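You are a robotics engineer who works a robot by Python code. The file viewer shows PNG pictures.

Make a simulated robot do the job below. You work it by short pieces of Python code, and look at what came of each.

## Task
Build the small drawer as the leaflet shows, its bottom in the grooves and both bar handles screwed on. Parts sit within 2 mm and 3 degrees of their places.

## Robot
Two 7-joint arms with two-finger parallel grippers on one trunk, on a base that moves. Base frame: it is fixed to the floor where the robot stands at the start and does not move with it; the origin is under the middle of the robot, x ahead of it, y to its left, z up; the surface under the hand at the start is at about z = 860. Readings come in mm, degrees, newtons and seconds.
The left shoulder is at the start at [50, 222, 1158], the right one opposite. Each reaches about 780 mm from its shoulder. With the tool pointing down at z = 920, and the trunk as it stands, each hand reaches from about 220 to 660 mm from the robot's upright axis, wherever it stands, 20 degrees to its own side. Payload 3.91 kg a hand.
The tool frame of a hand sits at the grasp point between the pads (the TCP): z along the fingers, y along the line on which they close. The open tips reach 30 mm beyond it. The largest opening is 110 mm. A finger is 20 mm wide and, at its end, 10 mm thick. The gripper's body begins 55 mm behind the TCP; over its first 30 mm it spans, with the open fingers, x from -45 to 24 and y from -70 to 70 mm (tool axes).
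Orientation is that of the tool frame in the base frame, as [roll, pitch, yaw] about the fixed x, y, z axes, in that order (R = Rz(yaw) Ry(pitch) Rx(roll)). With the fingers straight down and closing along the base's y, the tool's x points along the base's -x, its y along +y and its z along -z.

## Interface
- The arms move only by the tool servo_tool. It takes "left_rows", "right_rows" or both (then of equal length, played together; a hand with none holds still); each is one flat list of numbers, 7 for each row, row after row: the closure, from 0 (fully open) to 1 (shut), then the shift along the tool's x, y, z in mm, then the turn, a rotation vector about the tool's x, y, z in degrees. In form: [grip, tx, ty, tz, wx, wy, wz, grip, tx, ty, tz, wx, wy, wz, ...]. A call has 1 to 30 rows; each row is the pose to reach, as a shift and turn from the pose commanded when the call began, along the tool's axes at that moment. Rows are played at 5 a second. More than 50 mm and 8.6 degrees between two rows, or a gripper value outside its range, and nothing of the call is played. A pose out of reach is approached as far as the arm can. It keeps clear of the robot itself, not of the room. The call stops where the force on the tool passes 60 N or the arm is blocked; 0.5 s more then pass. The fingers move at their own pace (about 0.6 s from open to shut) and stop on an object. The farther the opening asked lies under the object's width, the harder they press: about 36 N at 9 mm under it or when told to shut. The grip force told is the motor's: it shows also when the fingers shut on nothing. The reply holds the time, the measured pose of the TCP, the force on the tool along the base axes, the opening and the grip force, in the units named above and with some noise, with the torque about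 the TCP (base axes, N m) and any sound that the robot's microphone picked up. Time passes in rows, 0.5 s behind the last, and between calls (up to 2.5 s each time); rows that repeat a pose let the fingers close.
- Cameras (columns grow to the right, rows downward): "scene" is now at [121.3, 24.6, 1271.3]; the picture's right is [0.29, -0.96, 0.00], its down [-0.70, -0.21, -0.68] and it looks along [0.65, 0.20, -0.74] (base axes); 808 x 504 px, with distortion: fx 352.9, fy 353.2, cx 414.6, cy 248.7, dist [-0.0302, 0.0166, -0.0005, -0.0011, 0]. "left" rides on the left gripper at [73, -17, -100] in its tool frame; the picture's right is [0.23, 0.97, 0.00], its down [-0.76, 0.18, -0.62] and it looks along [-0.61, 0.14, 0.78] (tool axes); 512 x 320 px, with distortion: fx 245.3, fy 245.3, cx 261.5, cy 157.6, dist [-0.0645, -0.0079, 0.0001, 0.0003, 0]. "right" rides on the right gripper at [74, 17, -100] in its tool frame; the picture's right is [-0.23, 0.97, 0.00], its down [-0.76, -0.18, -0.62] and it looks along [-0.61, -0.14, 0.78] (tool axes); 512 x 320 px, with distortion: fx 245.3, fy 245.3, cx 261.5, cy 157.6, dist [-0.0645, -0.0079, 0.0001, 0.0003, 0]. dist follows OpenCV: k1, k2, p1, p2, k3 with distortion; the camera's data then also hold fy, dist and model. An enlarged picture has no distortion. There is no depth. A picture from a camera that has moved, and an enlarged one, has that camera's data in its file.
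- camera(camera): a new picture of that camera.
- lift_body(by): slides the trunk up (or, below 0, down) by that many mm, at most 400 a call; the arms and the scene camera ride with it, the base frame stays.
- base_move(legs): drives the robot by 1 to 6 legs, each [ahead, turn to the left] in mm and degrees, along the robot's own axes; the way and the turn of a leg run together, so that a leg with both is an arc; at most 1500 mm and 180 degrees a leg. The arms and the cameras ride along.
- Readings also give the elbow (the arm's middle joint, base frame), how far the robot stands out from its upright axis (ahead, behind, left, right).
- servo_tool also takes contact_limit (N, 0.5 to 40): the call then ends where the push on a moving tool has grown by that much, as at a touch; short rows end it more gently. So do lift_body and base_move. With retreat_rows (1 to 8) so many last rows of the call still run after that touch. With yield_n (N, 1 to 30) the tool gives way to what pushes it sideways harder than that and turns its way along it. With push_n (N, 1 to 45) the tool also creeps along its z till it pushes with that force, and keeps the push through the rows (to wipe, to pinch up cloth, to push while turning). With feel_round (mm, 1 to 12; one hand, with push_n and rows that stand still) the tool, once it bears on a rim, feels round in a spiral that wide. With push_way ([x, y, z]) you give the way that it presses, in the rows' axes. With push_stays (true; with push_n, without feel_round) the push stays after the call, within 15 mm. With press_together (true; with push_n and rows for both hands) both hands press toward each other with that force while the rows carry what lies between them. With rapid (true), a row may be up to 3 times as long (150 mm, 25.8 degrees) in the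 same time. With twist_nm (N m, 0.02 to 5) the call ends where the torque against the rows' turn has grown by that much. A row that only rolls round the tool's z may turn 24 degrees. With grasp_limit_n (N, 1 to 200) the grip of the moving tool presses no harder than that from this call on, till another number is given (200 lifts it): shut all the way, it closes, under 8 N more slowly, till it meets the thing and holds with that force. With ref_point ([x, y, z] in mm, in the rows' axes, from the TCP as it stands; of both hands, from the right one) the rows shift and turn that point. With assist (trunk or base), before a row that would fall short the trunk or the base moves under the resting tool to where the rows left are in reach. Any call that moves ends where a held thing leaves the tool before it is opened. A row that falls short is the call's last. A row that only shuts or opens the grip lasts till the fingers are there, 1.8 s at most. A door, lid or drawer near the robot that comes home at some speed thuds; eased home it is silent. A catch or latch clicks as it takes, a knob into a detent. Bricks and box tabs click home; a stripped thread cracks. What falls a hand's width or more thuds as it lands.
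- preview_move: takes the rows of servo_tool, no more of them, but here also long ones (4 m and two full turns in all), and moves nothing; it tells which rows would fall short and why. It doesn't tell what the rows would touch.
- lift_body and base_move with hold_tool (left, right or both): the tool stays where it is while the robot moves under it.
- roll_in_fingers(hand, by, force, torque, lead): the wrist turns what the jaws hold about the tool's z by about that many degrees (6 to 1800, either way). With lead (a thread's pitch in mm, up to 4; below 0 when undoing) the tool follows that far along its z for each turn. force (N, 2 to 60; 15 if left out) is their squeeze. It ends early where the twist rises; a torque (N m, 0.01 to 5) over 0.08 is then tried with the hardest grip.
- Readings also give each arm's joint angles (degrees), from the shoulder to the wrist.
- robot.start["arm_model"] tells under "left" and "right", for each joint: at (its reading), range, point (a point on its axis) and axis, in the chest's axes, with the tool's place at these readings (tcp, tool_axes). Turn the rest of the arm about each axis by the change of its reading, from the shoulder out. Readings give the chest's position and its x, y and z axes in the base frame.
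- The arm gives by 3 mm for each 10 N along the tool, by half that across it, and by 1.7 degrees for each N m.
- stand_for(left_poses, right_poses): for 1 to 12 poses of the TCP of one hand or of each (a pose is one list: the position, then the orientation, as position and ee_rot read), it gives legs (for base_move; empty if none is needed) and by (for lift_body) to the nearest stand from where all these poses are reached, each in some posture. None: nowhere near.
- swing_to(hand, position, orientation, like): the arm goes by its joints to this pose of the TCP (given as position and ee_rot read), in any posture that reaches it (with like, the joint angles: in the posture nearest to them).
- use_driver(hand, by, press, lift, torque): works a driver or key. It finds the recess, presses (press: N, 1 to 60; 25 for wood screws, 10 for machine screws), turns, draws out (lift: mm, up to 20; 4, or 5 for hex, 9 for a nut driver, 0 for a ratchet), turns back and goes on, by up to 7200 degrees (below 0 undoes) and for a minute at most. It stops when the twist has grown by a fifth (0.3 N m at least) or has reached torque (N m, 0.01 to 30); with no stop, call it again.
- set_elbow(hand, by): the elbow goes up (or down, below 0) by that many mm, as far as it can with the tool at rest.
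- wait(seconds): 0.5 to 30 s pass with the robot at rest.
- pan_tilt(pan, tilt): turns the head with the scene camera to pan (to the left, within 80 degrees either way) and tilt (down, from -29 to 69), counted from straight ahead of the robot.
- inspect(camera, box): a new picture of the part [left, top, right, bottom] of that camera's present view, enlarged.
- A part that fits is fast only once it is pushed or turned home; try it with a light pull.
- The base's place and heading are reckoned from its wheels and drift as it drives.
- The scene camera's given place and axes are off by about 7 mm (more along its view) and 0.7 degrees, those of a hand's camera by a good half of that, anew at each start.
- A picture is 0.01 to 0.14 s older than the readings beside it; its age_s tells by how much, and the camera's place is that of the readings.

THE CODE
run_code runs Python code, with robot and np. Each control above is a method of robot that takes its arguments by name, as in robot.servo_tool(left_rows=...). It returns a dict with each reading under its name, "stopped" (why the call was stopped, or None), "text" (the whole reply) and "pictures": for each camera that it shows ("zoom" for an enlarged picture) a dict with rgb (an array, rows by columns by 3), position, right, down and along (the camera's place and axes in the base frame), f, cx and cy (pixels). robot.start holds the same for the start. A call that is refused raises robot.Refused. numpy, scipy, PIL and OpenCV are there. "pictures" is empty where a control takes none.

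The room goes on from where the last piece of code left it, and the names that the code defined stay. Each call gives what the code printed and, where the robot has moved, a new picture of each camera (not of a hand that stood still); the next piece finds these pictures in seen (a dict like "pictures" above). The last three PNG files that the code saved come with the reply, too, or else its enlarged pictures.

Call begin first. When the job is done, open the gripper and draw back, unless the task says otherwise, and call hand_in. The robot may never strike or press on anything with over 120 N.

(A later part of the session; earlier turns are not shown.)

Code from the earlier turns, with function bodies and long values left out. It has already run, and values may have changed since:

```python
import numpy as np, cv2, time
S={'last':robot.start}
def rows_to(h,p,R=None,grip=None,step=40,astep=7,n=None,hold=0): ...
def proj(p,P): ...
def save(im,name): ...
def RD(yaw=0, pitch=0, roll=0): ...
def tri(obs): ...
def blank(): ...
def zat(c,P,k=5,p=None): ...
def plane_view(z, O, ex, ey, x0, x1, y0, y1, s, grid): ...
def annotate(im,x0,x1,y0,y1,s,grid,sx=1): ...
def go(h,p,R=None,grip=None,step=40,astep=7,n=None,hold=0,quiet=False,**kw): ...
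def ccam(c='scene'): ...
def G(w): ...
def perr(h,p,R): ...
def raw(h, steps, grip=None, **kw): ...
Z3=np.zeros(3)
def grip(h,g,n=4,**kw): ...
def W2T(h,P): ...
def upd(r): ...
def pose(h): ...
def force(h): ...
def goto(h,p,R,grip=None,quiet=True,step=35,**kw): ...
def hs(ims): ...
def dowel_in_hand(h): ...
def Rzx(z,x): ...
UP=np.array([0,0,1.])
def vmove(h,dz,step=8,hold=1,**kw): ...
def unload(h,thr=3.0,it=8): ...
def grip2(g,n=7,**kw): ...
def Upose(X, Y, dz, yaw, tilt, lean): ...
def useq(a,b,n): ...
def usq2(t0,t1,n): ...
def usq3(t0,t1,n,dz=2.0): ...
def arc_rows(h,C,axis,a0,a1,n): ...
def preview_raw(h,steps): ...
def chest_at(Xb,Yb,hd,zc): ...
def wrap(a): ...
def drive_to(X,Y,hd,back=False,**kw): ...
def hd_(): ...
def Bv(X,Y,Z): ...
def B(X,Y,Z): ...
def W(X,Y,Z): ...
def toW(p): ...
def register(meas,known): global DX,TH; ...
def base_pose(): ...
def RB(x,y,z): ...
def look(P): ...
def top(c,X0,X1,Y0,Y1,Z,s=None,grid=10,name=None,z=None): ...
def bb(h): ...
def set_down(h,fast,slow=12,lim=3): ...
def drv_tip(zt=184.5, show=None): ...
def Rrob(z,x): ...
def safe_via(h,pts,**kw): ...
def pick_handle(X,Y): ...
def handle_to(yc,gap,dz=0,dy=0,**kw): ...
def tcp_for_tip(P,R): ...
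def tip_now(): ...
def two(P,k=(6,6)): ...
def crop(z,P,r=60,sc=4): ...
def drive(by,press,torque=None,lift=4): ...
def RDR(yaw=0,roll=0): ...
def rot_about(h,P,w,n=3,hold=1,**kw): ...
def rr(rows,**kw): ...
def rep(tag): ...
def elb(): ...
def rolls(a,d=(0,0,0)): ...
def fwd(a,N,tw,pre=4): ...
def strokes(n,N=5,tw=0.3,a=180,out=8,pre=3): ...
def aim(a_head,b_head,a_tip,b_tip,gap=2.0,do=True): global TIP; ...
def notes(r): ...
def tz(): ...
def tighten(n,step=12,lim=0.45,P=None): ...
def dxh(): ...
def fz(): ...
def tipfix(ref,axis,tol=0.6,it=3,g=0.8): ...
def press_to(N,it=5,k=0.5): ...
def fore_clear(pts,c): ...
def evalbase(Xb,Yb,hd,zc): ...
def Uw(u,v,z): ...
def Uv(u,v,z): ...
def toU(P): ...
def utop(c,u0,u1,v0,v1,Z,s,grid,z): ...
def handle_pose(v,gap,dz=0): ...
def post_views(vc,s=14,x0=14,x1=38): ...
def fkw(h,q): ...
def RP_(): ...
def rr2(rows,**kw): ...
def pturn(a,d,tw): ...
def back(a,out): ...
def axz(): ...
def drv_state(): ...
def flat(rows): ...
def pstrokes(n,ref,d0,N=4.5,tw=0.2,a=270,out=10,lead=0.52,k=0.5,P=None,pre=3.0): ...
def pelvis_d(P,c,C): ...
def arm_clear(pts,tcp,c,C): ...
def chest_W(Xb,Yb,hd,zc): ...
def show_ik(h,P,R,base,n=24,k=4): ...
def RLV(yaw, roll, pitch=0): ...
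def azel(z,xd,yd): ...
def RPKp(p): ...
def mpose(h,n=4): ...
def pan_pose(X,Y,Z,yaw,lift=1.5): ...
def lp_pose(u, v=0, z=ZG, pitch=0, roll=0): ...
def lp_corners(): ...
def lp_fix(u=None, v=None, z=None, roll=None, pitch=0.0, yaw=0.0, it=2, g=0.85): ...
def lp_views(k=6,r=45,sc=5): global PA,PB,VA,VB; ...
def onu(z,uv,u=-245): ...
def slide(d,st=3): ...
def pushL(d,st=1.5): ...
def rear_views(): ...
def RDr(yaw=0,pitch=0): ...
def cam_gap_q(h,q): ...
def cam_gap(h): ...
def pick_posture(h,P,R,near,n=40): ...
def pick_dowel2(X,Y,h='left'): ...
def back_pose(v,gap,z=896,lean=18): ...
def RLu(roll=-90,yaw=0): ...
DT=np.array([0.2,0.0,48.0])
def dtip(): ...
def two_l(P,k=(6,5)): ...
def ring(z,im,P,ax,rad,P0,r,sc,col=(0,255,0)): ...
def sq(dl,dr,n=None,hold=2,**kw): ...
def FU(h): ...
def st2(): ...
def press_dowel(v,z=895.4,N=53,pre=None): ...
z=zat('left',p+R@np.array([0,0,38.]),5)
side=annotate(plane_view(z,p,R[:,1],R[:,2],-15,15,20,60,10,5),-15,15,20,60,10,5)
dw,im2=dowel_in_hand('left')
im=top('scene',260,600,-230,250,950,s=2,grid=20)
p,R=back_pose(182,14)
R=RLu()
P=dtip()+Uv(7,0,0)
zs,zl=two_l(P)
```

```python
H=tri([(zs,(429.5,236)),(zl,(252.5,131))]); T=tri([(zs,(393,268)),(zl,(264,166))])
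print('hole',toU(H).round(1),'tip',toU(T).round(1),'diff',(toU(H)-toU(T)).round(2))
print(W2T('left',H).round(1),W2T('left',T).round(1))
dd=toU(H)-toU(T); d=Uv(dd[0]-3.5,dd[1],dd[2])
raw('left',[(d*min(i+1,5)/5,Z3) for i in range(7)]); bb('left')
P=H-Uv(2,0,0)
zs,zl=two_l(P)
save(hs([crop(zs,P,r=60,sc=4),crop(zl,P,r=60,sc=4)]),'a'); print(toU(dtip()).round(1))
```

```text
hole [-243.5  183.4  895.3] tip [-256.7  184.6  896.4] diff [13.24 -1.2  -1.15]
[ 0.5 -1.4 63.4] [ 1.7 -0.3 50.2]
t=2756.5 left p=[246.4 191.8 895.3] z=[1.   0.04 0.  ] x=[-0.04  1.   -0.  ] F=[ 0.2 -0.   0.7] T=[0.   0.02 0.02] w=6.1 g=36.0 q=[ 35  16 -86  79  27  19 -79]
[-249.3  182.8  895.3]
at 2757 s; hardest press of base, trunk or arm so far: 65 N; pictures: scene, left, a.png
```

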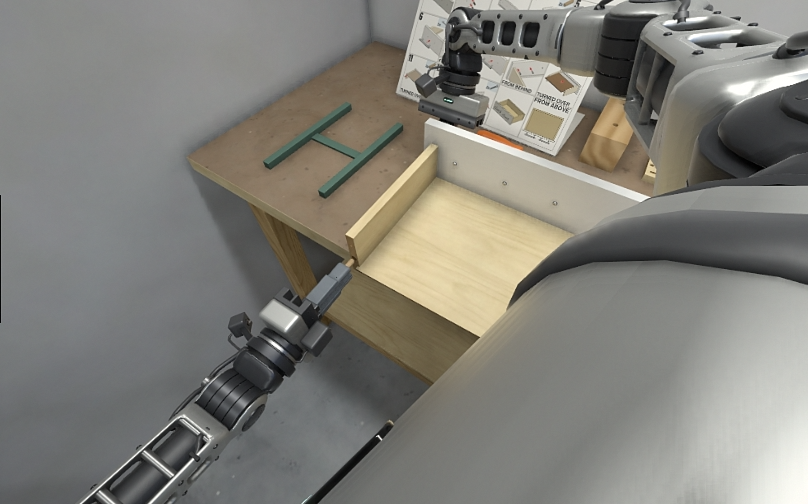

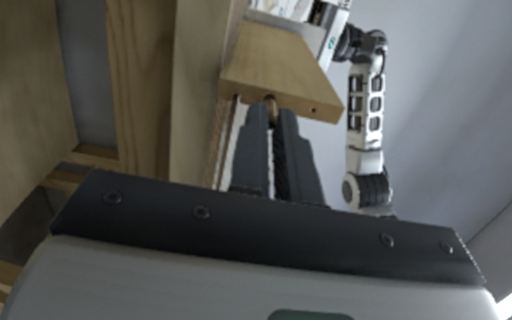

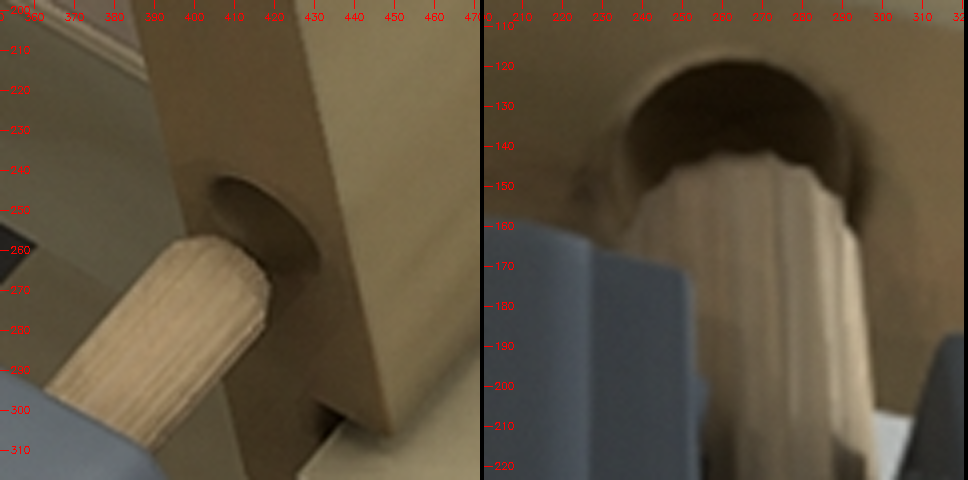

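```python
r=raw('left',[(Uv(0.8*(i+1),0,0),Z3) for i in range(14)],contact_limit=12); st2()
tr=np.zeros(3)
for i in range(4):
    sq(Uv(4,0,0),Uv(-2,0,0)); tr+=Uv(-2,0,0)
    if FU('left')[0]<-19: break
P=Uw(-245,183,895)
zs,zl=two_l(P)
save(hs([crop(zs,P,r=60,sc=4),crop(zl,P,r=60,sc=4)]),'a')
```

```text
L [-289.5  183.1  895. ] F [-6.8  1.9  1.2] w 6.1 | R [ 38.5 183.4 921.1] F [ 2.4 -0.  -0.1]
L [-285.7  182.5  895.5] F [-9.2  1.6  1.7] w 6.1 | R [ 37.9 182.9 921.8] F [5.1 0.1 0.1]
L [-281.8  181.8  895.3] F [-10.9  -1.    3.2] w 6.1 | R [ 38.6 181.8 922.5] F [8.5 0.4 0. ]
L [-279.2  180.2  895.6] F [-14.8  -2.4   3. ] w 6.1 | R [ 39.6 181.2 922.1] F [11.7 -0.   0.1]
L [-276.7  181.   895.4] F [-16.5  -4.7   3.3] w 6.1 | R [ 39.  180.9 922.1] F [15.3 -0.1  0.4]
at 2765 s; hardest press of base, trunk or arm so far: 65 N; pictures: scene, left, a.png
```

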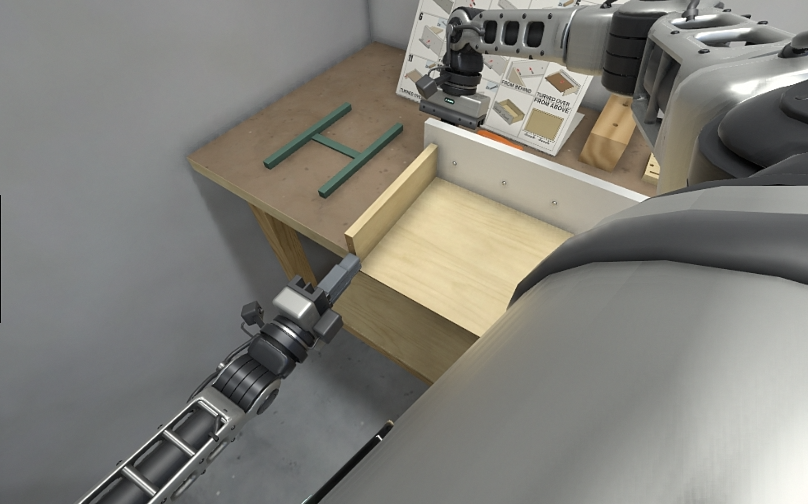

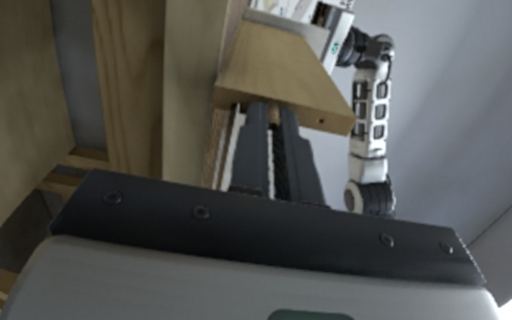

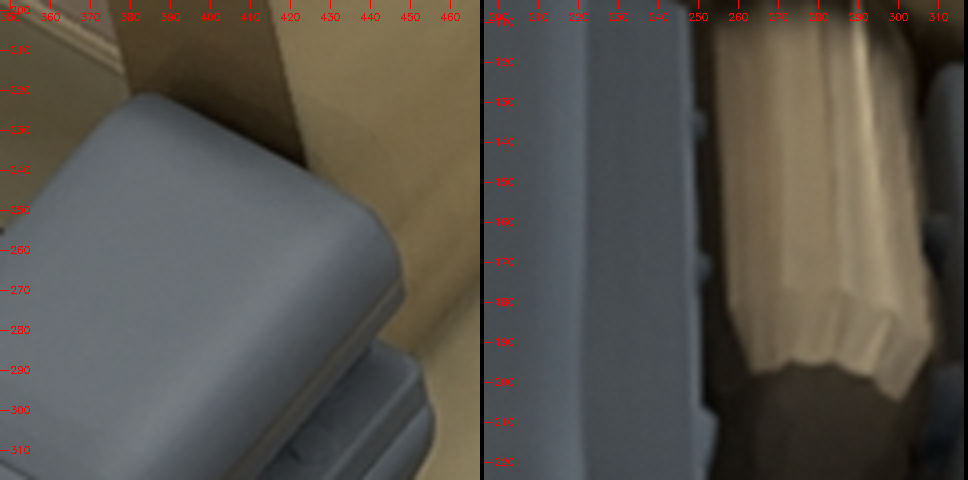

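```python
sq(Uv(-6,1.0,0.6),-tr*0.8,n=6)
unload('left',thr=4); grip('left',G(20),n=4); st2()
raw('left',[(Uv(-4*(i+1),0,0),Z3) for i in range(7)]+[(Uv(-28,0,0),Z3)]); st2()
P=Uw(-252,184,895)
zs,zl=two_l(P)
save(hs([crop(zs,P,r=60,sc=4),crop(zl,P,r=80,sc=3)]),'a')
```

```text
L [-275.5  181.   894.7] F [-1.3 -2.3  0.9] w 6.1 | R [ 38.5 182.6 921.4] F [4.5 0.1 0. ]
L [-275.4  183.5  896.1] F [-0.  -0.1  0. ] w 20.4 | R [ 38.2 182.9 921.2] F [ 3.8 -0.2  0.1]
L [-304.   182.8  896.4] F [ 0.2 -0.5  0.1] w 20.4 | R [ 38.1 182.9 921.1] F [ 3.2 -0.7  0.8]
at 2770 s; hardest press of base, trunk or arm so far: 65 N; pictures: scene, left, a.png
```

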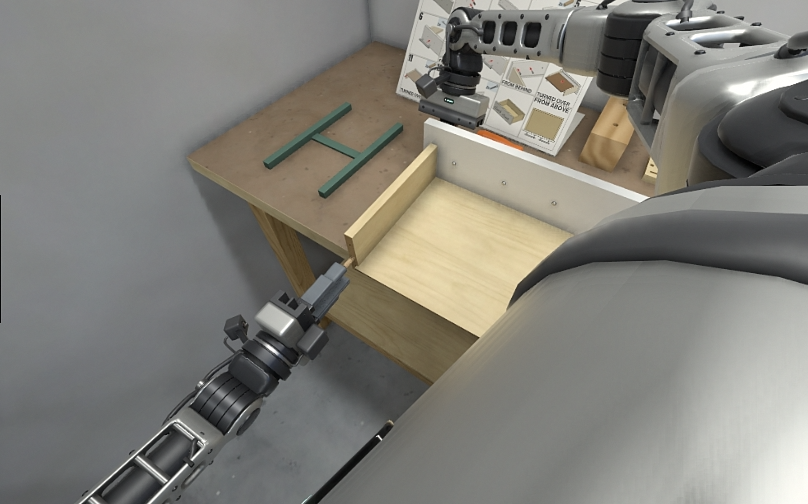

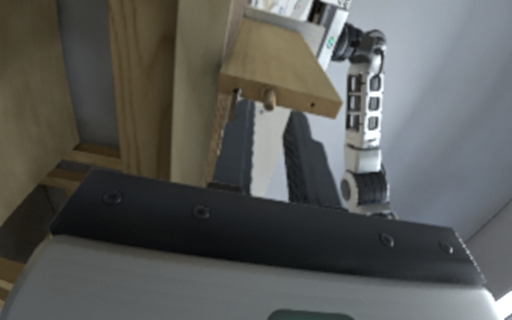

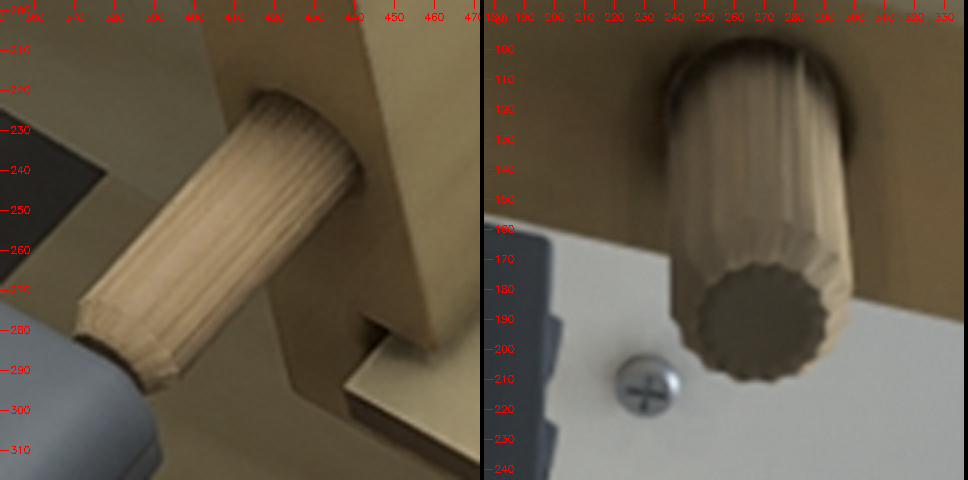

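```python
H=tri([(zs,(427.5,233)),(zl,(268,125))]); T=tri([(zs,(380,288.5)),(zl,(269,191))])
print(toU(H).round(1),toU(T).round(1),(toU(H)-toU(T)).round(1))
grip('left',1,n=5)
v,z=toU(T)[1:]
p=toU(mpose('left',2)); d=Uv(0,v-p[1],z+4.8-p[2])
raw('left',[(d*min(i+1,4)/4,Z3) for i in range(6)])
r=raw('left',[(Uv(0.7*(i+1),0,0),Z3) for i in range(20)],contact_limit=3); u0=toU(mpose('left',2)); print('touch',u0.round(1))
d=Uv(0,v-u0[1],z+4.8-u0[2]); raw('left',[(d,Z3)]*2); st2()
tr=np.zeros(3)
for i in range(11):
    p=toU(pose('left')[0])
    sq(Uv(4,0.3*(v-p[1]),0.3*(z+4.8-p[2])),Uv(-2.9,0,-0.3)); tr+=Uv(-2.9,0,-0.3)
    if FU('left')[0]<-48 or abs(p[1]-v)>3: break
P=Uw(-255,v,897)
zs,zl=two_l(P)
save(hs([crop(zs,P,r=60,sc=4),crop(zl,P,r=80,sc=3)]),'a')
```

```text
[-243.8  185.7  895.8] [-263.5  185.5  895.7] [19.7  0.2  0.1]
   ! stopped in row 14 (left hand): the force on the tool changed by as much as was asked; the commanded pose now lies on the row's line, as far along as the tool got
touch [-295.7  185.9  900.1]
L [-296.   186.1  901.7] F [-0.3 -0.2 -0.1] w 0.0 | R [ 38.1 182.4 920.6] F [ 0.5 -1.   0.6]
L [-295.5  185.6  902.1] F [-6.5  0.5  3.2] w 0.0 | R [ 38.2 182.5 921.9] F [ 5.4 -0.5 -0.6]
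L [-294.   185.8  900.8] F [-13.4   0.    3.9] w 0.0 | R [ 37.6 181.5 923.2] F [14.  -0.   0.1]
L [-293.8  186.8  896.7] F [-21.    1.    1.1] w 0.0 | R [ 37.3 181.5 922.8] F [19.1  0.   0.4]
L [-290.7  187.4  896.3] F [-25.6   1.8   1.3] w 0.0 | R [ 36.9 180.5 923.2] F [22.2 -0.4  0. ]
L [-289.7  187.2  895.7] F [-29.5   0.8  -1.3] w 0.0 | R [ 38.9 178.7 923.3] F [29.5  0.8 -0.8]
L [-287.   188.3  896.8] F [-32.6   2.   -3.9] w 0.0 | R [ 36.8 178.3 922.9] F [31.2 -0.4  0.9]
L [-286.   187.5  895. ] F [-39.8   2.   -3.8] w 0.0 | R [ 37.2 178.5 922.8] F [39.2  0.1  0.3]
L [-283.1  186.8  897.3] F [-44.8   1.6  -3.8] w 0.0 | R [ 35.9 178.  922.9] F [44.5  0.5 -0.6]
L [-281.   186.5  896.7] F [-49.2   0.7  -3.1] w 0.0 | R [ 36.5 177.8 922.9] F [48.4  0.7 -1.8]
at 2794 s; hardest press of base, trunk or arm so far: 65 N; pictures: scene, right, left, a.png
```

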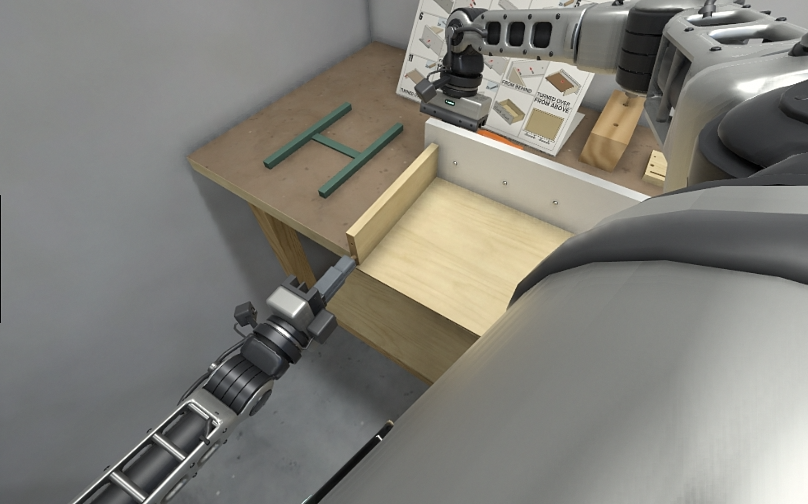

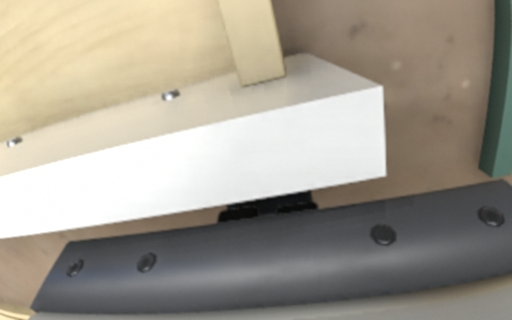

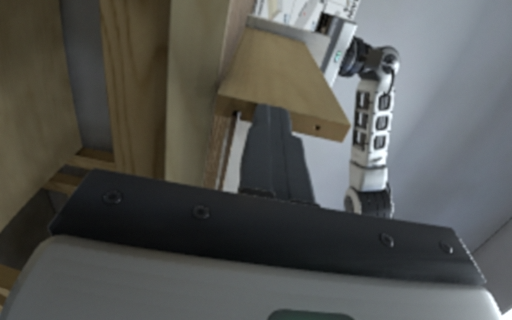

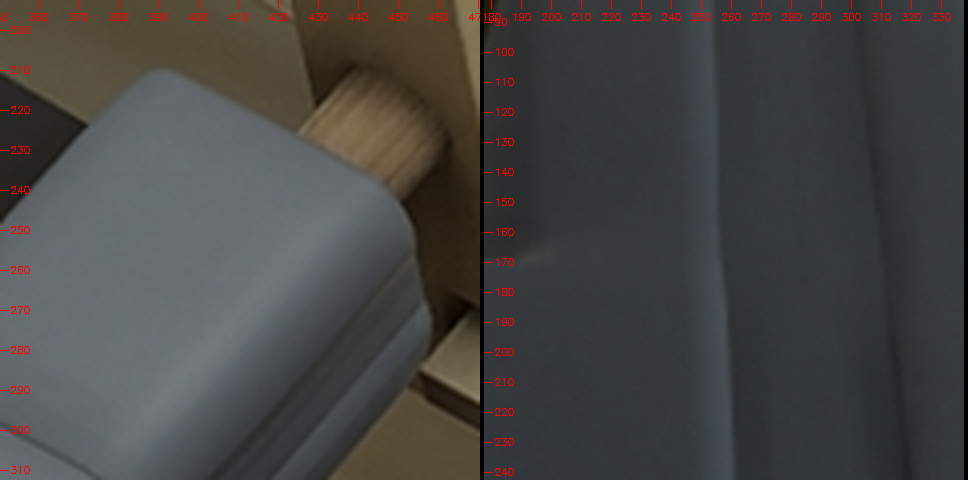

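```python
F=-FU('left')[0]
sq(Uv(-0.40*F,0,0),-tr,n=10)
sq(Uv(-22,0,0),Uv(0,0,0),n=6)
P=Uw(-250,185,895)
zs,zl=two_l(P)
save(hs([crop(zs,P,r=60,sc=4),crop(zl,P,r=80,sc=3)]),'a')
```

```text
L [-281.7  181.9  905. ] F [-4.2  0.7 -1.9] w 0.0 | R [ 39.1 182.7 921.5] F [ 2.6 -0.7 -0.2]
L [-301.4  181.9  907.3] F [-1.   0.8  0.6] w 0.0 | R [ 39.2 182.7 921.1] F [ 3.6 -0.4 -0.1]
at 2798 s; hardest press of base, trunk or arm so far: 65 N; pictures: scene, right, left, a.png
```

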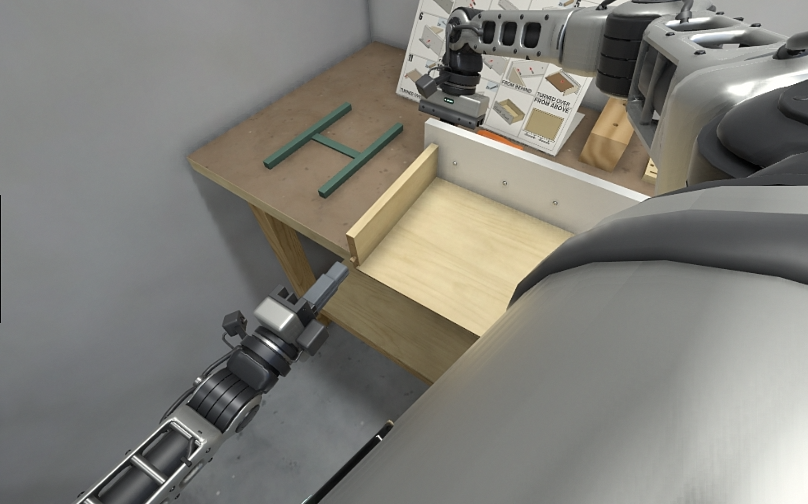

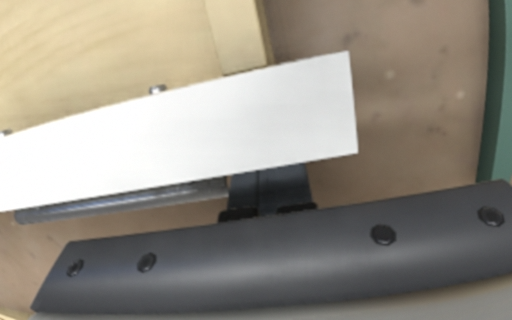

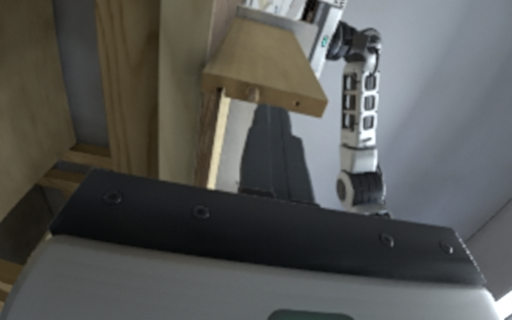

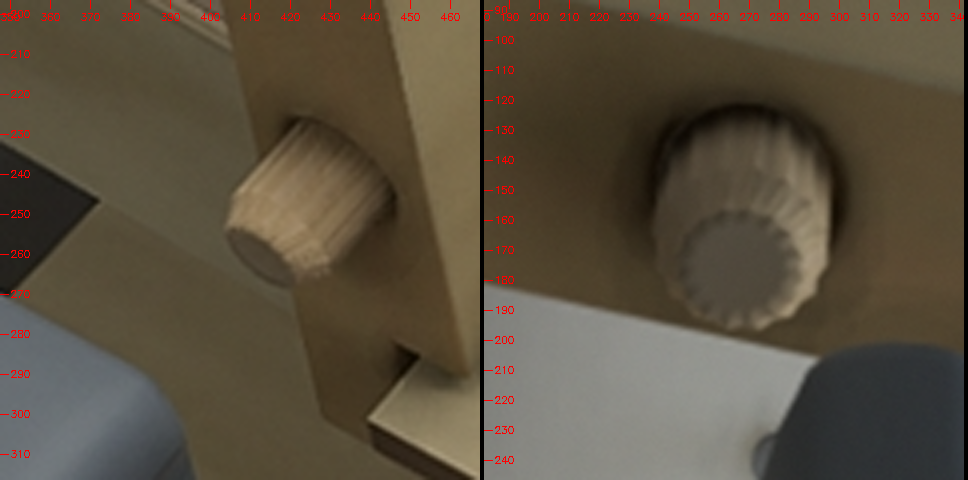

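```python
H=tri([(zs,(432,238.5)),(zl,(269,149.5))]); T=tri([(zs,(412.5,260.5)),(zl,(267,175.5))])
print(toU(H).round(1),toU(T).round(1),(toU(H)-toU(T)).round(1))
tl,tr=press_dowel(toU(T)[1],z=896.0,pre=-288,N=54)
F=-FU('left')[0]
sq(Uv(-0.40*F,0,0),-tr,n=10)
sq(Uv(-22,0,6),Uv(0,0,0),n=6)
P=Uw(-250,185,895)
zs,zl=two_l(P)
save(hs([crop(zs,P,r=60,sc=4),crop(zl,P,r=80,sc=3)]),'a')
```

```text
[-242.2  183.6  895.6] [-250.3  183.5  895.6] [ 8.1  0.1 -0.1]
   ! stopped in row 11 (left hand): the force on the tool changed by as much as was asked; the commanded pose now lies on the row's line, as far along as the tool got
touch [-281.8  183.6  899.6]
L [-281.1  183.3  900. ] F [-15.9  -0.    0.9] w 0.0 | R [ 38.9 181.7 921.9] F [13.9 -0.2  0.5]
L [-280.2  185.5  897.7] F [-31.1   0.1   1.6] w 0.0 | R [ 39.5 179.7 922.4] F [29.4  0.4  0.3]
L [-278.   186.2  896.8] F [-47.7  -0.4   5.4] w 0.0 | R [ 40.  178.1 923.2] F [42.4 -0.4  1.1]
L [-276.6  185.5  897.2] F [-52.9  -3.3   8. ] w 0.0 | R [ 42.1 176.6 924. ] F [48.4  1.3  1.1]
L [-277.9  184.1  900. ] F [-5.4  0.5  0.5] w 0.0 | R [ 41.4 182.7 920.4] F [ 6.9 -0.2 -0.3]
L [-298.8  183.4  906.8] F [-0.4  0.4 -0.1] w 0.0 | R [ 41.5 182.4 920.5] F [3.2 0.5 0.3]
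at 2816 s; hardest press of base, trunk or arm so far: 65 N; pictures: scene, a.png
```

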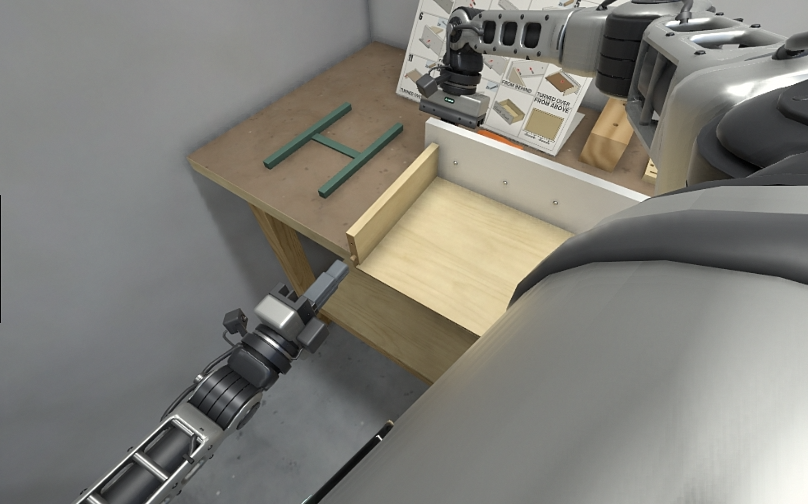

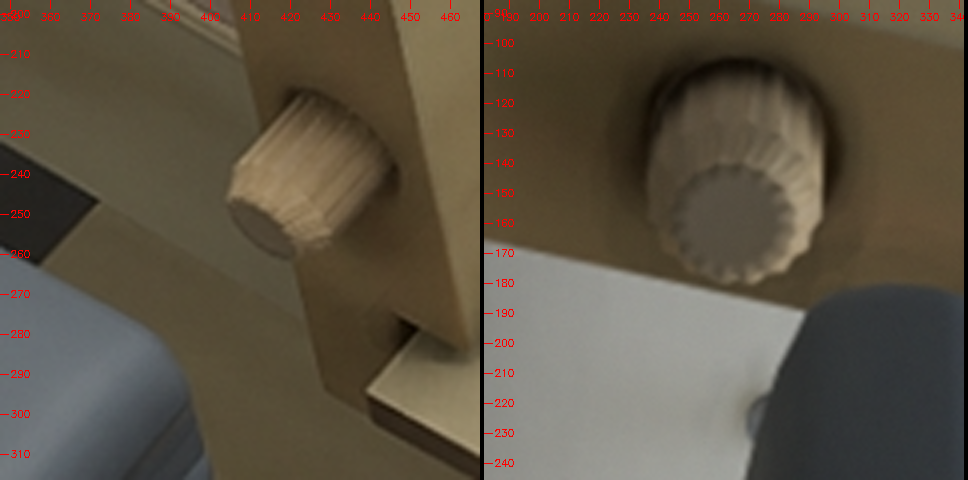

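```python
base=(35,-350,90,1240)
print([ (j['range']) for j in robot.start['arm_model']['right']['joints']] if 'joints' in robot.start['arm_model']['right'] else robot.start['arm_model']['right'].keys())
for zc in (1240,1170):
  for yaw in (90,-90):
    print('pick',zc,yaw); show_ik('right',W(827,-331,892),RD(yaw,0),(35,-350,90,zc),k=3)
Xh=70
for nm,x in (('cam fwd',B(0,1,0)),('cam to robot',B(0,-1,0))):
    print('right present',nm); show_ik('right',W(Xh+30,60,1080),Rzx(B(-1,0,0),x),base,k=3)
    print('left take',nm); show_ik('left',W(Xh-15,60,1080),Rzx(B(1,0,0),x),base,k=3)
    print('left work',nm); show_ik('left',W(283,12,905),Rzx(B(1,0,0),x),base,k=3)
blank()
```

```text
dict_keys(['at', 'range', 'point', 'axis', 'slides', 'tcp', 'tool_axes'])
pick 1240 90
  none
pick 1240 -90
  none
pick 1170 90
   [-13  67  94  29  10 -96 -91] m 19 elbow [ 539. -324. 1074.] hip 318
   [  41   74  126   29  -74  -85 -107] m 21 elbow [ 548. -265. 1112.] hip 346
   [  19   95 -114   28    6   67   85] m 26 elbow [ 555. -311. 1177.] hip 391
pick 1170 -90
   [ -7  67  98  29   0 -96  87] m 19 elbow [ 539. -315. 1072.] hip 317
   [  55   77  130   29   89   81 -108] m 17 elbow [ 550. -263. 1128.] hip 357
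   [  13   95 -111   29    8   67  -95] m 26 elbow [ 555. -309. 1177.] hip 391
right present cam fwd
   [  16    2    5  103   93  -94 -151] m 20 elbow [ 269. -201.  959.] hip 45
   [ 18  27 -18 103 -66  69  23] m 40 elbow [ 388. -197.  992.] hip 142
   [ 102   44 -139  103   43   52  -57] m 8 elbow [ 456.  -80. 1270.] hip 311
left take cam fwd
   [  16   -2   -8  103   86  -82 -151] m 20 elbow [-174. -199.  960.] hip 37
   [ 23  20 -29 103 -74  59  26] m 41 elbow [-280. -172.  987.] hip 123
   [  97   33 -132  103   55   43  -65] m 15 elbow [-337.  -43. 1259.] hip 307
left work cam fwd
   [ 16 -19 -33  56 -88  53 -13] m 4 elbow [ -82. -206.  977.] hip 27
   [ 36  -5 -76  56 -27  32 -33] m 17 elbow [-142. -125. 1003.] hip 113
   [  58   -8 -118   56   51   37  -72] m 15 elbow [-130.  -58. 1075.] hip 200
right present cam to robot
   [  15    3    4  103  -86   93 -151] m 20 elbow [ 275. -202.  959.] hip 48
   [  19  -15   19  103   79 -112   28] m 3 elbow [ 188. -188.  973.] hip 45
   [  93   50 -126  103 -149  -47  -48] m 15 elbow [ 474.  -95. 1239.] hip 310
left take cam to robot
   [  16    0  -10  103  -92   81 -151] m 21 elbow [-182. -198.  960.] hip 41
   [  16  -22    9  103   70 -103   25] m 1 elbow [ -79. -204.  979.] hip 29
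   [  85   39 -115  103 -145  -35  -52] m 19 elbow [-362.  -60. 1212.] hip 297
left work cam to robot
   [ 18 -16 -38  56  97 -50 -14] m 6 elbow [ -91. -199.  976.] hip 35
   [ 14 -22 -26  56  85 -56 -13] m 1 elbow [ -68. -216.  980.] hip 18
   [  53   -6 -109   56   36   34  114] m 17 elbow [-138.  -69. 1058.] hip 183
at 2816 s; hardest press of base, trunk or arm so far: 65 N; pictures: none, as the robot has not moved
```

```python
raw('right',[(Uv(d,0,0),Z3) for d in (3,7,12,14)])
p,R=pose('right')
ok=safe_via('right',[(p+UP*50,R),(p+UP*130+B(15,0,0),R),(W(520,200,1100),RD(15,-8)),(RB(400,-230,1120),RDr(-30))]); bb('right'); print(cam_gap('right'))
for P,R in [(W(170,200,940),RLu()),(RB(430,110,1060),Rrob([0,-1,0],[1,0,0]))]:
    ok=safe_via('left',[(P,R)]); bb('left'); print(cam_gap('left'),toW(np.array(S['st']['left_elbow'])).round(0))
    if not ok: break
drive_to(38,-350,90,back=True)
look(W(827,-300,875))
blank()
```

```text
t=2823.1 right p=[ 332.5  204.1 1121.2] z=[-0. -0. -1.] x=[-0.68 -0.73  0.  ] F=[0.9 0.1 0.4] T=[ 0.01 -0.    0.  ] w=0.0 g=27.7 q=[ 91  55 -78 112 -84 102 -93]
117.20775679965362
t=2824.1 left p=[170.2 199.8 940.2] z=[1.   0.04 0.  ] x=[-0.04  1.    0.  ] F=[-0.5 -0.6  0.2] T=[-0.02  0.    0.04] w=0.0 g=26.0 q=[ 35  32 -82  98  22  16 -72]
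117.78696591799954 [-289.  148. 1026.]
t=2826.0 left p=[  10.4  313.9 1058.4] z=[ 0.97 -0.23 -0.  ] x=[ 0.23  0.97 -0.01] F=[-0.1  0.5  0. ] T=[-0.03 -0.03  0.01] w=0.0 g=26.6 q=[  77   55 -107   94   12   53  -34]
117.8155808911755 [-371.  196. 1193.]
base [  34.4 -354.8   89.2] [534.0, 293.0, 523.0, 522.0] 1239.4
at 2832 s; hardest press of base, trunk or arm so far: 65 N; pictures: scene, right, left
```

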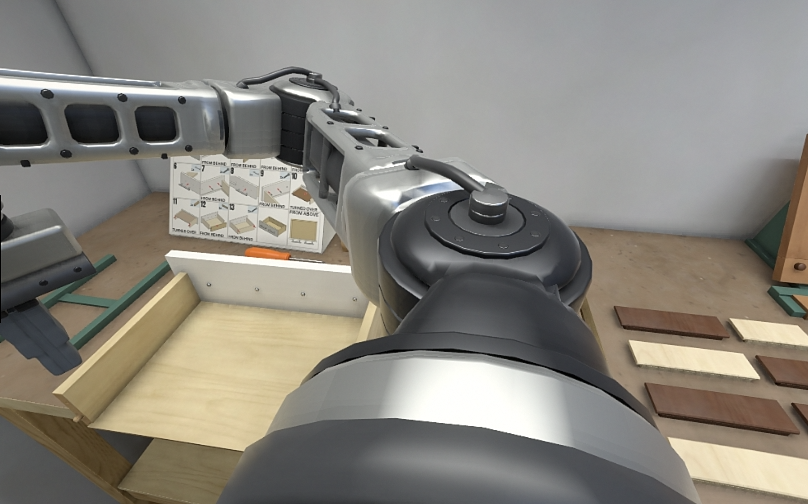

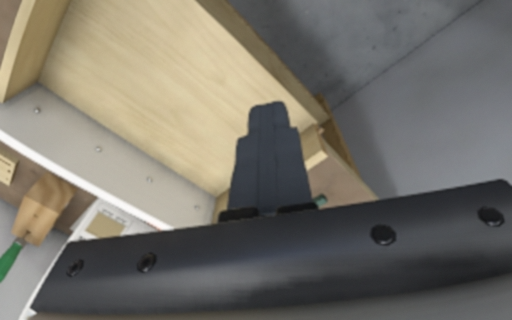

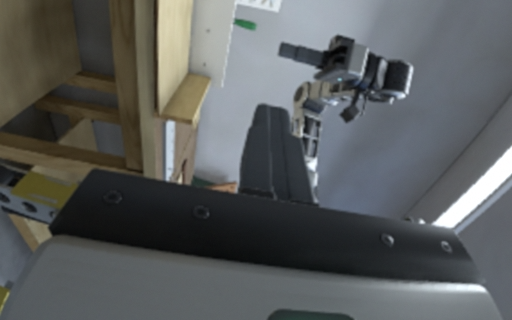

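```python
print(np.round(robot.start['arm_model']['right']['range']).tolist())
grip('right',0,n=3)
def step_via(h,pts):
    for P,R in pts:
        ok=safe_via(h,[(P,R)]); q=np.round(S['st'][h+'_joint angles']).astype(int); print(toW(pose(h)[0]).round(0),q,'cam',int(cam_gap(h)),'elbow',toW(np.array(S['st'][h+'_elbow'])).round(0))
        if not ok: return False
    return True
ok=step_via('right',[(W(330,20,1130),RD(-20,0)),(W(420,-40,1140),RD(-100,0)),(W(600,-200,1150),RD(-180,0)),(W(700,-320,1130),RD(-240,0))])
if ok:
    r=upd(robot.lift_body(by=-70)); notes(r)
    ok=step_via('right',[(W(790,-331,1040),RD(-270,0))])
blank()
```

```text
[[-66.0, 170.0], [-23.0, 147.0], [-147.0, 147.0], [2.0, 144.0], [-164.0, 164.0], [-115.0, 115.0], [-172.0, 172.0]]
[ 329.   21. 1130.] [ 92  67 -76 116 -83 103 -21] cam 117 elbow [ 526. -182. 1250.]
[ 422.  -40. 1139.] [ 90  88 -72 120 -80 106  43] cam 117 elbow [ 554. -282. 1250.]
[ 600. -201. 1151.] [ 76 127 -66 109 -78 100  74] cam 117 elbow [ 503. -464. 1292.]
[ 699. -319. 1131.] [ 74 136 -75  88 -79  94 103] cam 112 elbow [ 473. -502. 1296.]
[ 790. -331. 1039.] [ 70 120 -77  55 -79  92 115] cam 107 elbow [ 521. -432. 1217.]
at 2847 s; hardest press of base, trunk or arm so far: 65 N; pictures: scene, right, left
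```

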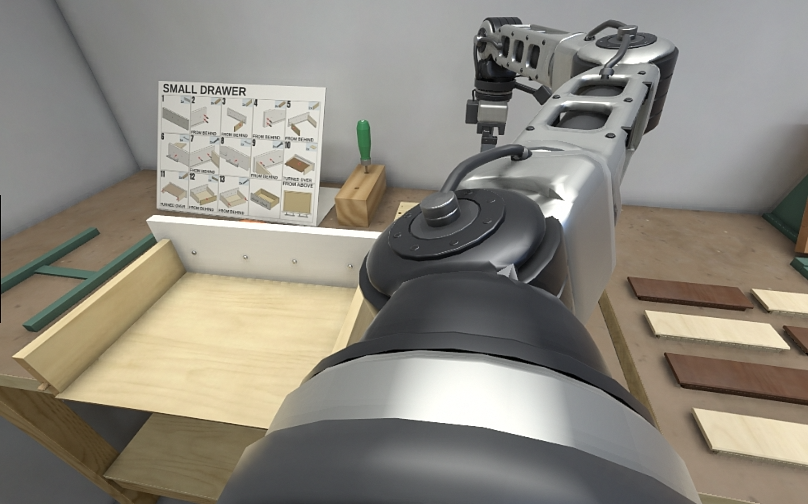

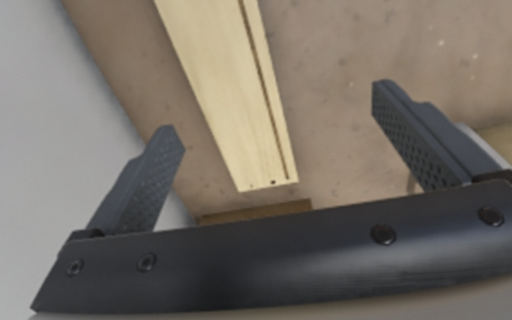

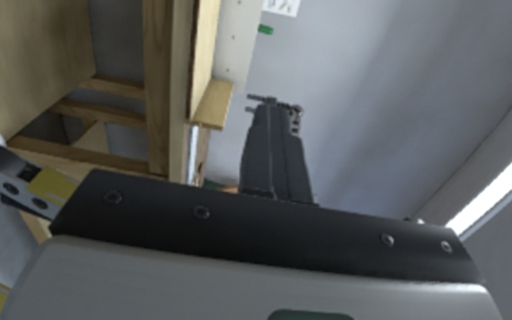

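```python
p=ccam('right')
save(top('right',740,910,-440,-110,875,s=3,grid=10,z=p),'a')
z=zat('right',W(827,-150,875),4); save(top('right',770,890,-190,-120,875,s=7,grid=10,z=z),'b')
```

```text
at 2847 s; hardest press of base, trunk or arm so far: 65 N; pictures: a.png, b.png
```

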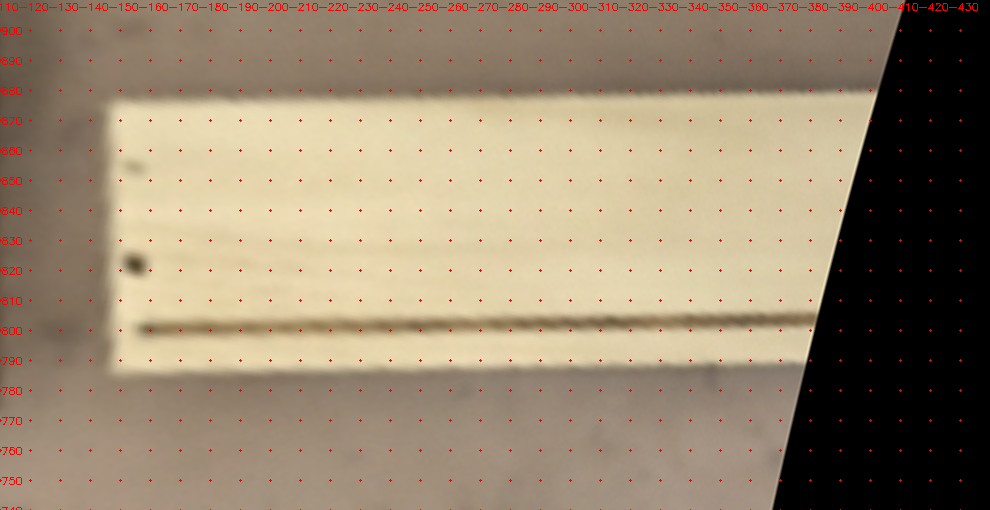

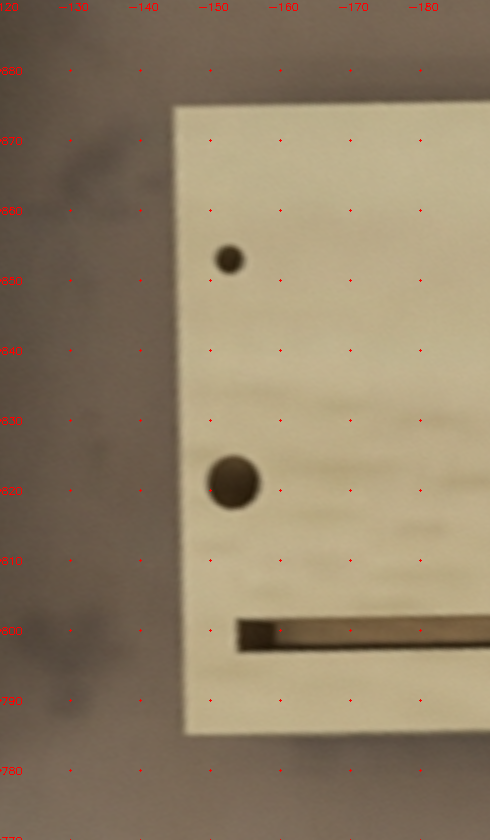

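```python
R=RD(90.9,0)
print(S['st']['chest position'])
print(robot.preview_move(right_rows=rows_to('right',W(833.5,-329.5,892),R,step=20))['text'])
ok=step_via('right',[(W(833.5,-329.5,960),R)])
goto('right',W(833.5,-329.5,925),R,step=12); bb('right')
p=ccam('right')
save(top('right',760,910,-420,-130,875,s=3,grid=10,z=p),'a')
```

```text
[68.6, -340.4, 1165.8]
every row is in reach
[ 833. -328.  962.] [ 79 105 -96  29 -74  84 101] cam 116 elbow [ 550. -369. 1175.]
t=2850.0 right p=[ 834.5 -329.7  924.9] z=[ 0.  0. -1.] x=[ 0.02 -1.   -0.  ] F=[-0.3  1.3  0.4] T=[-0.02  0.   -0.01] w=109.7 g=0.0 q=[  88  103 -114   26  -66   80   99]
at 2850 s; hardest press of base, trunk or arm so far: 65 N; pictures: scene, right, a.png
```

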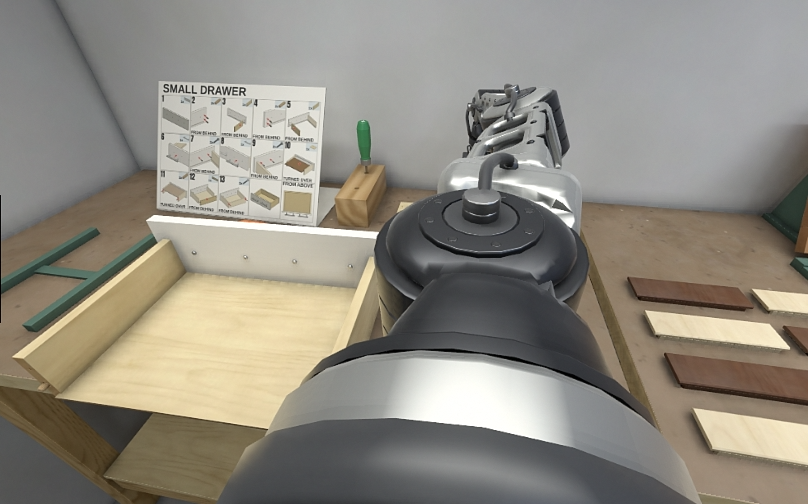

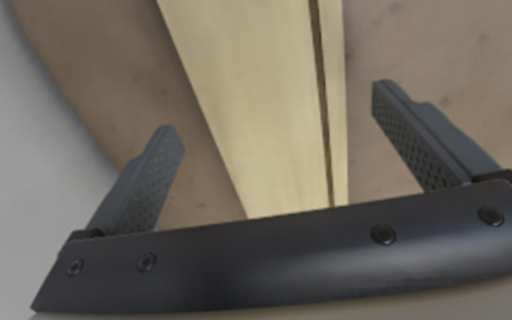

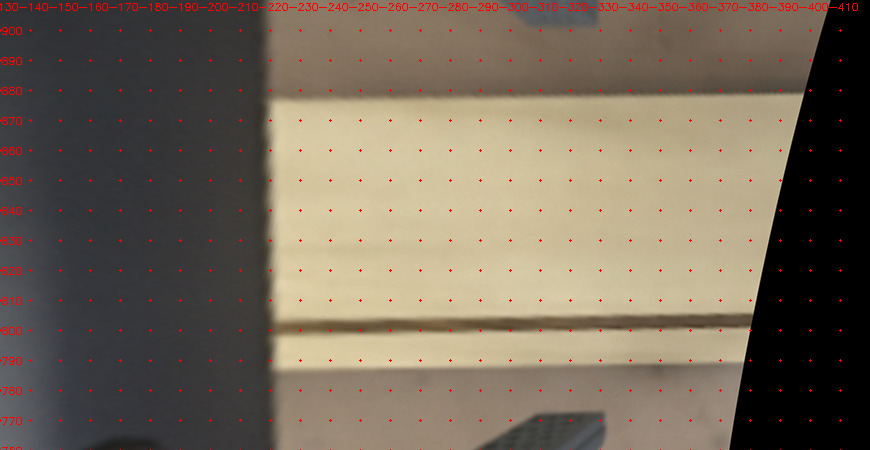

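```python
raw('right',[(B(-1.0*min(1,(i+1)/4),0,-6*(i+1)),Z3) for i in range(4)]+[(B(-1,0,-24),Z3)]); bb('right')
r=vmove('right',-16,step=0.8,hold=0,contact_limit=3); bb('right')
vmove('right',1.0,step=1,hold=1)
grip('right',1,n=6); bb('right')
raw('right',[(B(-0.6*(i+1),0,2.5*(i+1)),Z3) for i in range(10)]+[(B(-6,0,25),Z3)]*2); bb('right')
blank()
```

```text
t=2851.2 right p=[ 832.8 -330.3  901. ] z=[ 0.  0. -1.] x=[ 0.02 -1.   -0.  ] F=[0.9 0.8 0.5] T=[0.01 0.02 0.01] w=109.7 g=0.0 q=[  97  102 -128   24  -61   77   97]
   ! stopped in row 17 (right hand): the force on the tool changed by as much as was asked; the commanded pose now lies on the row's line, as far along as the tool got
t=2855.1 right p=[ 834.2 -328.3  890.1] z=[-0.  0. -1.] x=[ 0.02 -1.   -0.  ] F=[-0.3 -0.7  0. ] T=[ 0.    0.02 -0.01] w=109.7 g=0.1 q=[ 113  101 -138   20  -67   77   96]
t=2857.1 right p=[ 833.9 -328.7  890.8] z=[-0.  0. -1.] x=[ 0.01 -1.   -0.  ] F=[-1.6 -0.5  0.7] T=[0.07 0.17 0.06] w=89.8 g=36.4 q=[ 112  101 -137   20  -67   78   96]
t=2859.6 right p=[ 828.7 -329.7  915.2] z=[-0.  0. -1.] x=[ 0.02 -1.   -0.  ] F=[ 0.2 -0.4 -3.4] T=[ 0.03 -0.02 -0.01] w=89.8 g=36.0 q=[  94  106 -113   30  -73   79  102]
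at 2860 s; hardest press of base, trunk or arm so far: 65 N; pictures: scene, right
```

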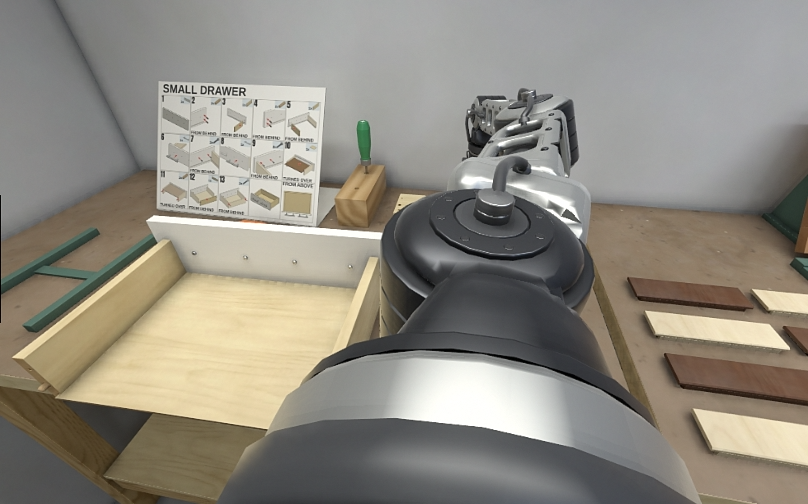

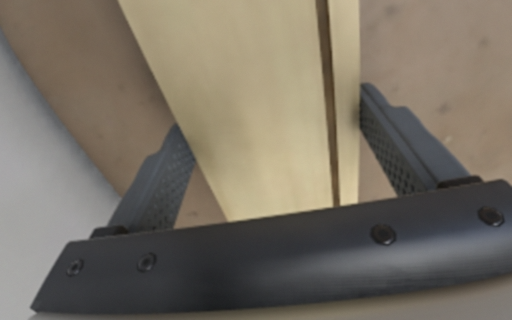

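```python
def step_via(h,pts,step=22,astep=5):
    for P,R in pts:
        t=robot.preview_move(**{h+'_rows':rows_to(h,P,R,step=step,astep=astep)})['text']
        if 'every row' not in t: print('NOT DONE:',t); return False
        r=go(h,P,R,quiet=True,step=step,astep=astep); dp,dw=perr(h,P,R)
        q=np.round(S['st'][h+'_joint angles']).astype(int); print(toW(pose(h)[0]).round(0),q,'cam',int(cam_gap(h)),'elbow',toW(np.array(S['st'][h+'_elbow'])).round(0),'w',S['st'][h+'_gripper_width'],'F',force(h).round(1))
        if r['stopped'] or np.linalg.norm(dp)>12 or np.linalg.norm(dw)>5: print('STOPPED/SHORT',dp,dw); return False
    return True
ok=step_via('right',[(W(790,-331,990),RD(90.9,0)),(W(700,-330,1050),RD(90.9,0))])
r=upd(robot.lift_body(by=70)); notes(r)
ok=ok and step_via('right',[(W(650,-290,1130),RD(130,0)),(W(570,-200,1140),RD(185,0)),(W(420,-60,1140),RD(250,0)),(W(290,40,1130),RD(270,0))])
look(W(200,40,1060))
blank()
```

```text
[ 789. -332.  991.] [ 78 120 -87  58 -82  87 116] cam 110 elbow [ 521. -442. 1193.] w 89.8 F [ 0.8  0.7 -3.1]
[ 700. -331. 1048.] [ 75 137 -77  88 -79  93 131] cam 99 elbow [ 471. -506. 1225.] w 89.8 F [-1.2 -0.3 -3. ]
[ 649. -291. 1131.] [ 77 138 -74 102 -79  96 104] cam 110 elbow [ 464. -513. 1292.] w 89.8 F [-0.2 -0.3 -3. ]
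[ 570. -200. 1140.] [ 78 128 -66 116 -77  99  75] cam 117 elbow [ 500. -473. 1280.] w 89.8 F [ 0.8 -0.4 -3.5]
[ 419.  -61. 1141.] [ 73  91 -52 124 -78 107  54] cam 117 elbow [ 557. -299. 1240.] w 89.8 F [ 0.5  0.4 -4. ]
[ 289.   40. 1129.] [ 85  58 -69 113 -86 106  55] cam 117 elbow [ 502. -135. 1235.] w 89.8 F [ 0.7 -1.4 -3.4]
at 2875 s; hardest press of base, trunk or arm so far: 65 N; pictures: scene, right, left
```

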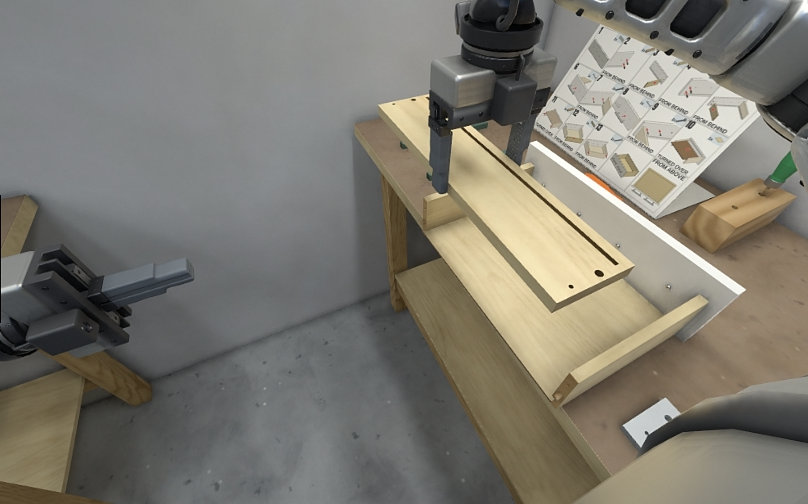

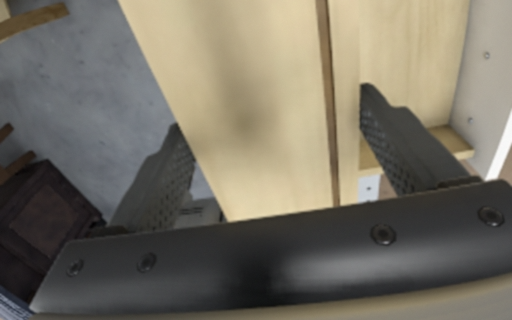

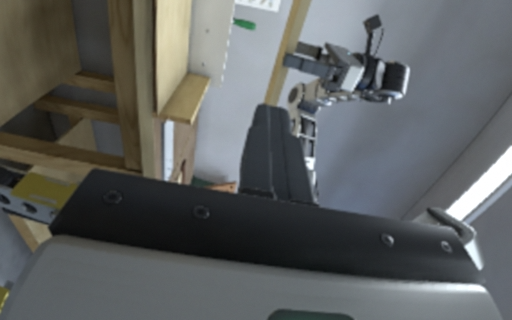

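```python
RH=Rzx(B(-1,0,0),B(0,1,0)); LH=Rzx(B(1,0,0),B(0,1,0))
grip('left',0,n=3)
ok=step_via('left',[(W(-40,112,1090),LH)])
ok=ok and step_via('right',[(W(200,70,1110),Rzx(B(-0.7,0,-0.7),B(0,1,0))),(W(100,85,1090),RH)])
goto('right',W(100,85,1090),RH); bb('right'); bb('left')
look(W(60,90,1090)); blank()
```

```text
[ -40.  112. 1090.] [  80   50 -104   91   12   50  -29] cam 117 elbow [-399.  -93. 1204.] w 109.9 F [1.  0.3 0.2]
[ 200.   69. 1108.] [ 65  59 -59 106 -66  72  40] cam 117 elbow [ 506. -153. 1183.] w 89.8 F [ 0.6 -0.4 -3.1]
[ 101.   85. 1089.] [ 38  42 -46  96 -40  54   8] cam 117 elbow [ 449. -158. 1068.] w 89.8 F [ 0.  -1.3 -3.9]
t=2885.0 right p=[  99.3   85.6 1090.5] z=[-1.  0.  0.] x=[0.   1.   0.01] F=[ 1.   0.3 -3. ] T=[-0.01 -0.05 -0.01] w=89.8 g=35.7 q=[ 38  42 -46  96 -40  54   7]
t=2885.0 left p=[ -41.   111.  1089.2] z=[ 1. -0. -0.] x=[0. 1. 0.] F=[-0.3 -0.3 -0.9] T=[ 0.01 -0.03  0.  ] w=109.9 g=0.1 q=[  80   50 -104   91   12   50  -30]
at 2887 s; hardest press of base, trunk or arm so far: 65 N; pictures: scene, right, left
```

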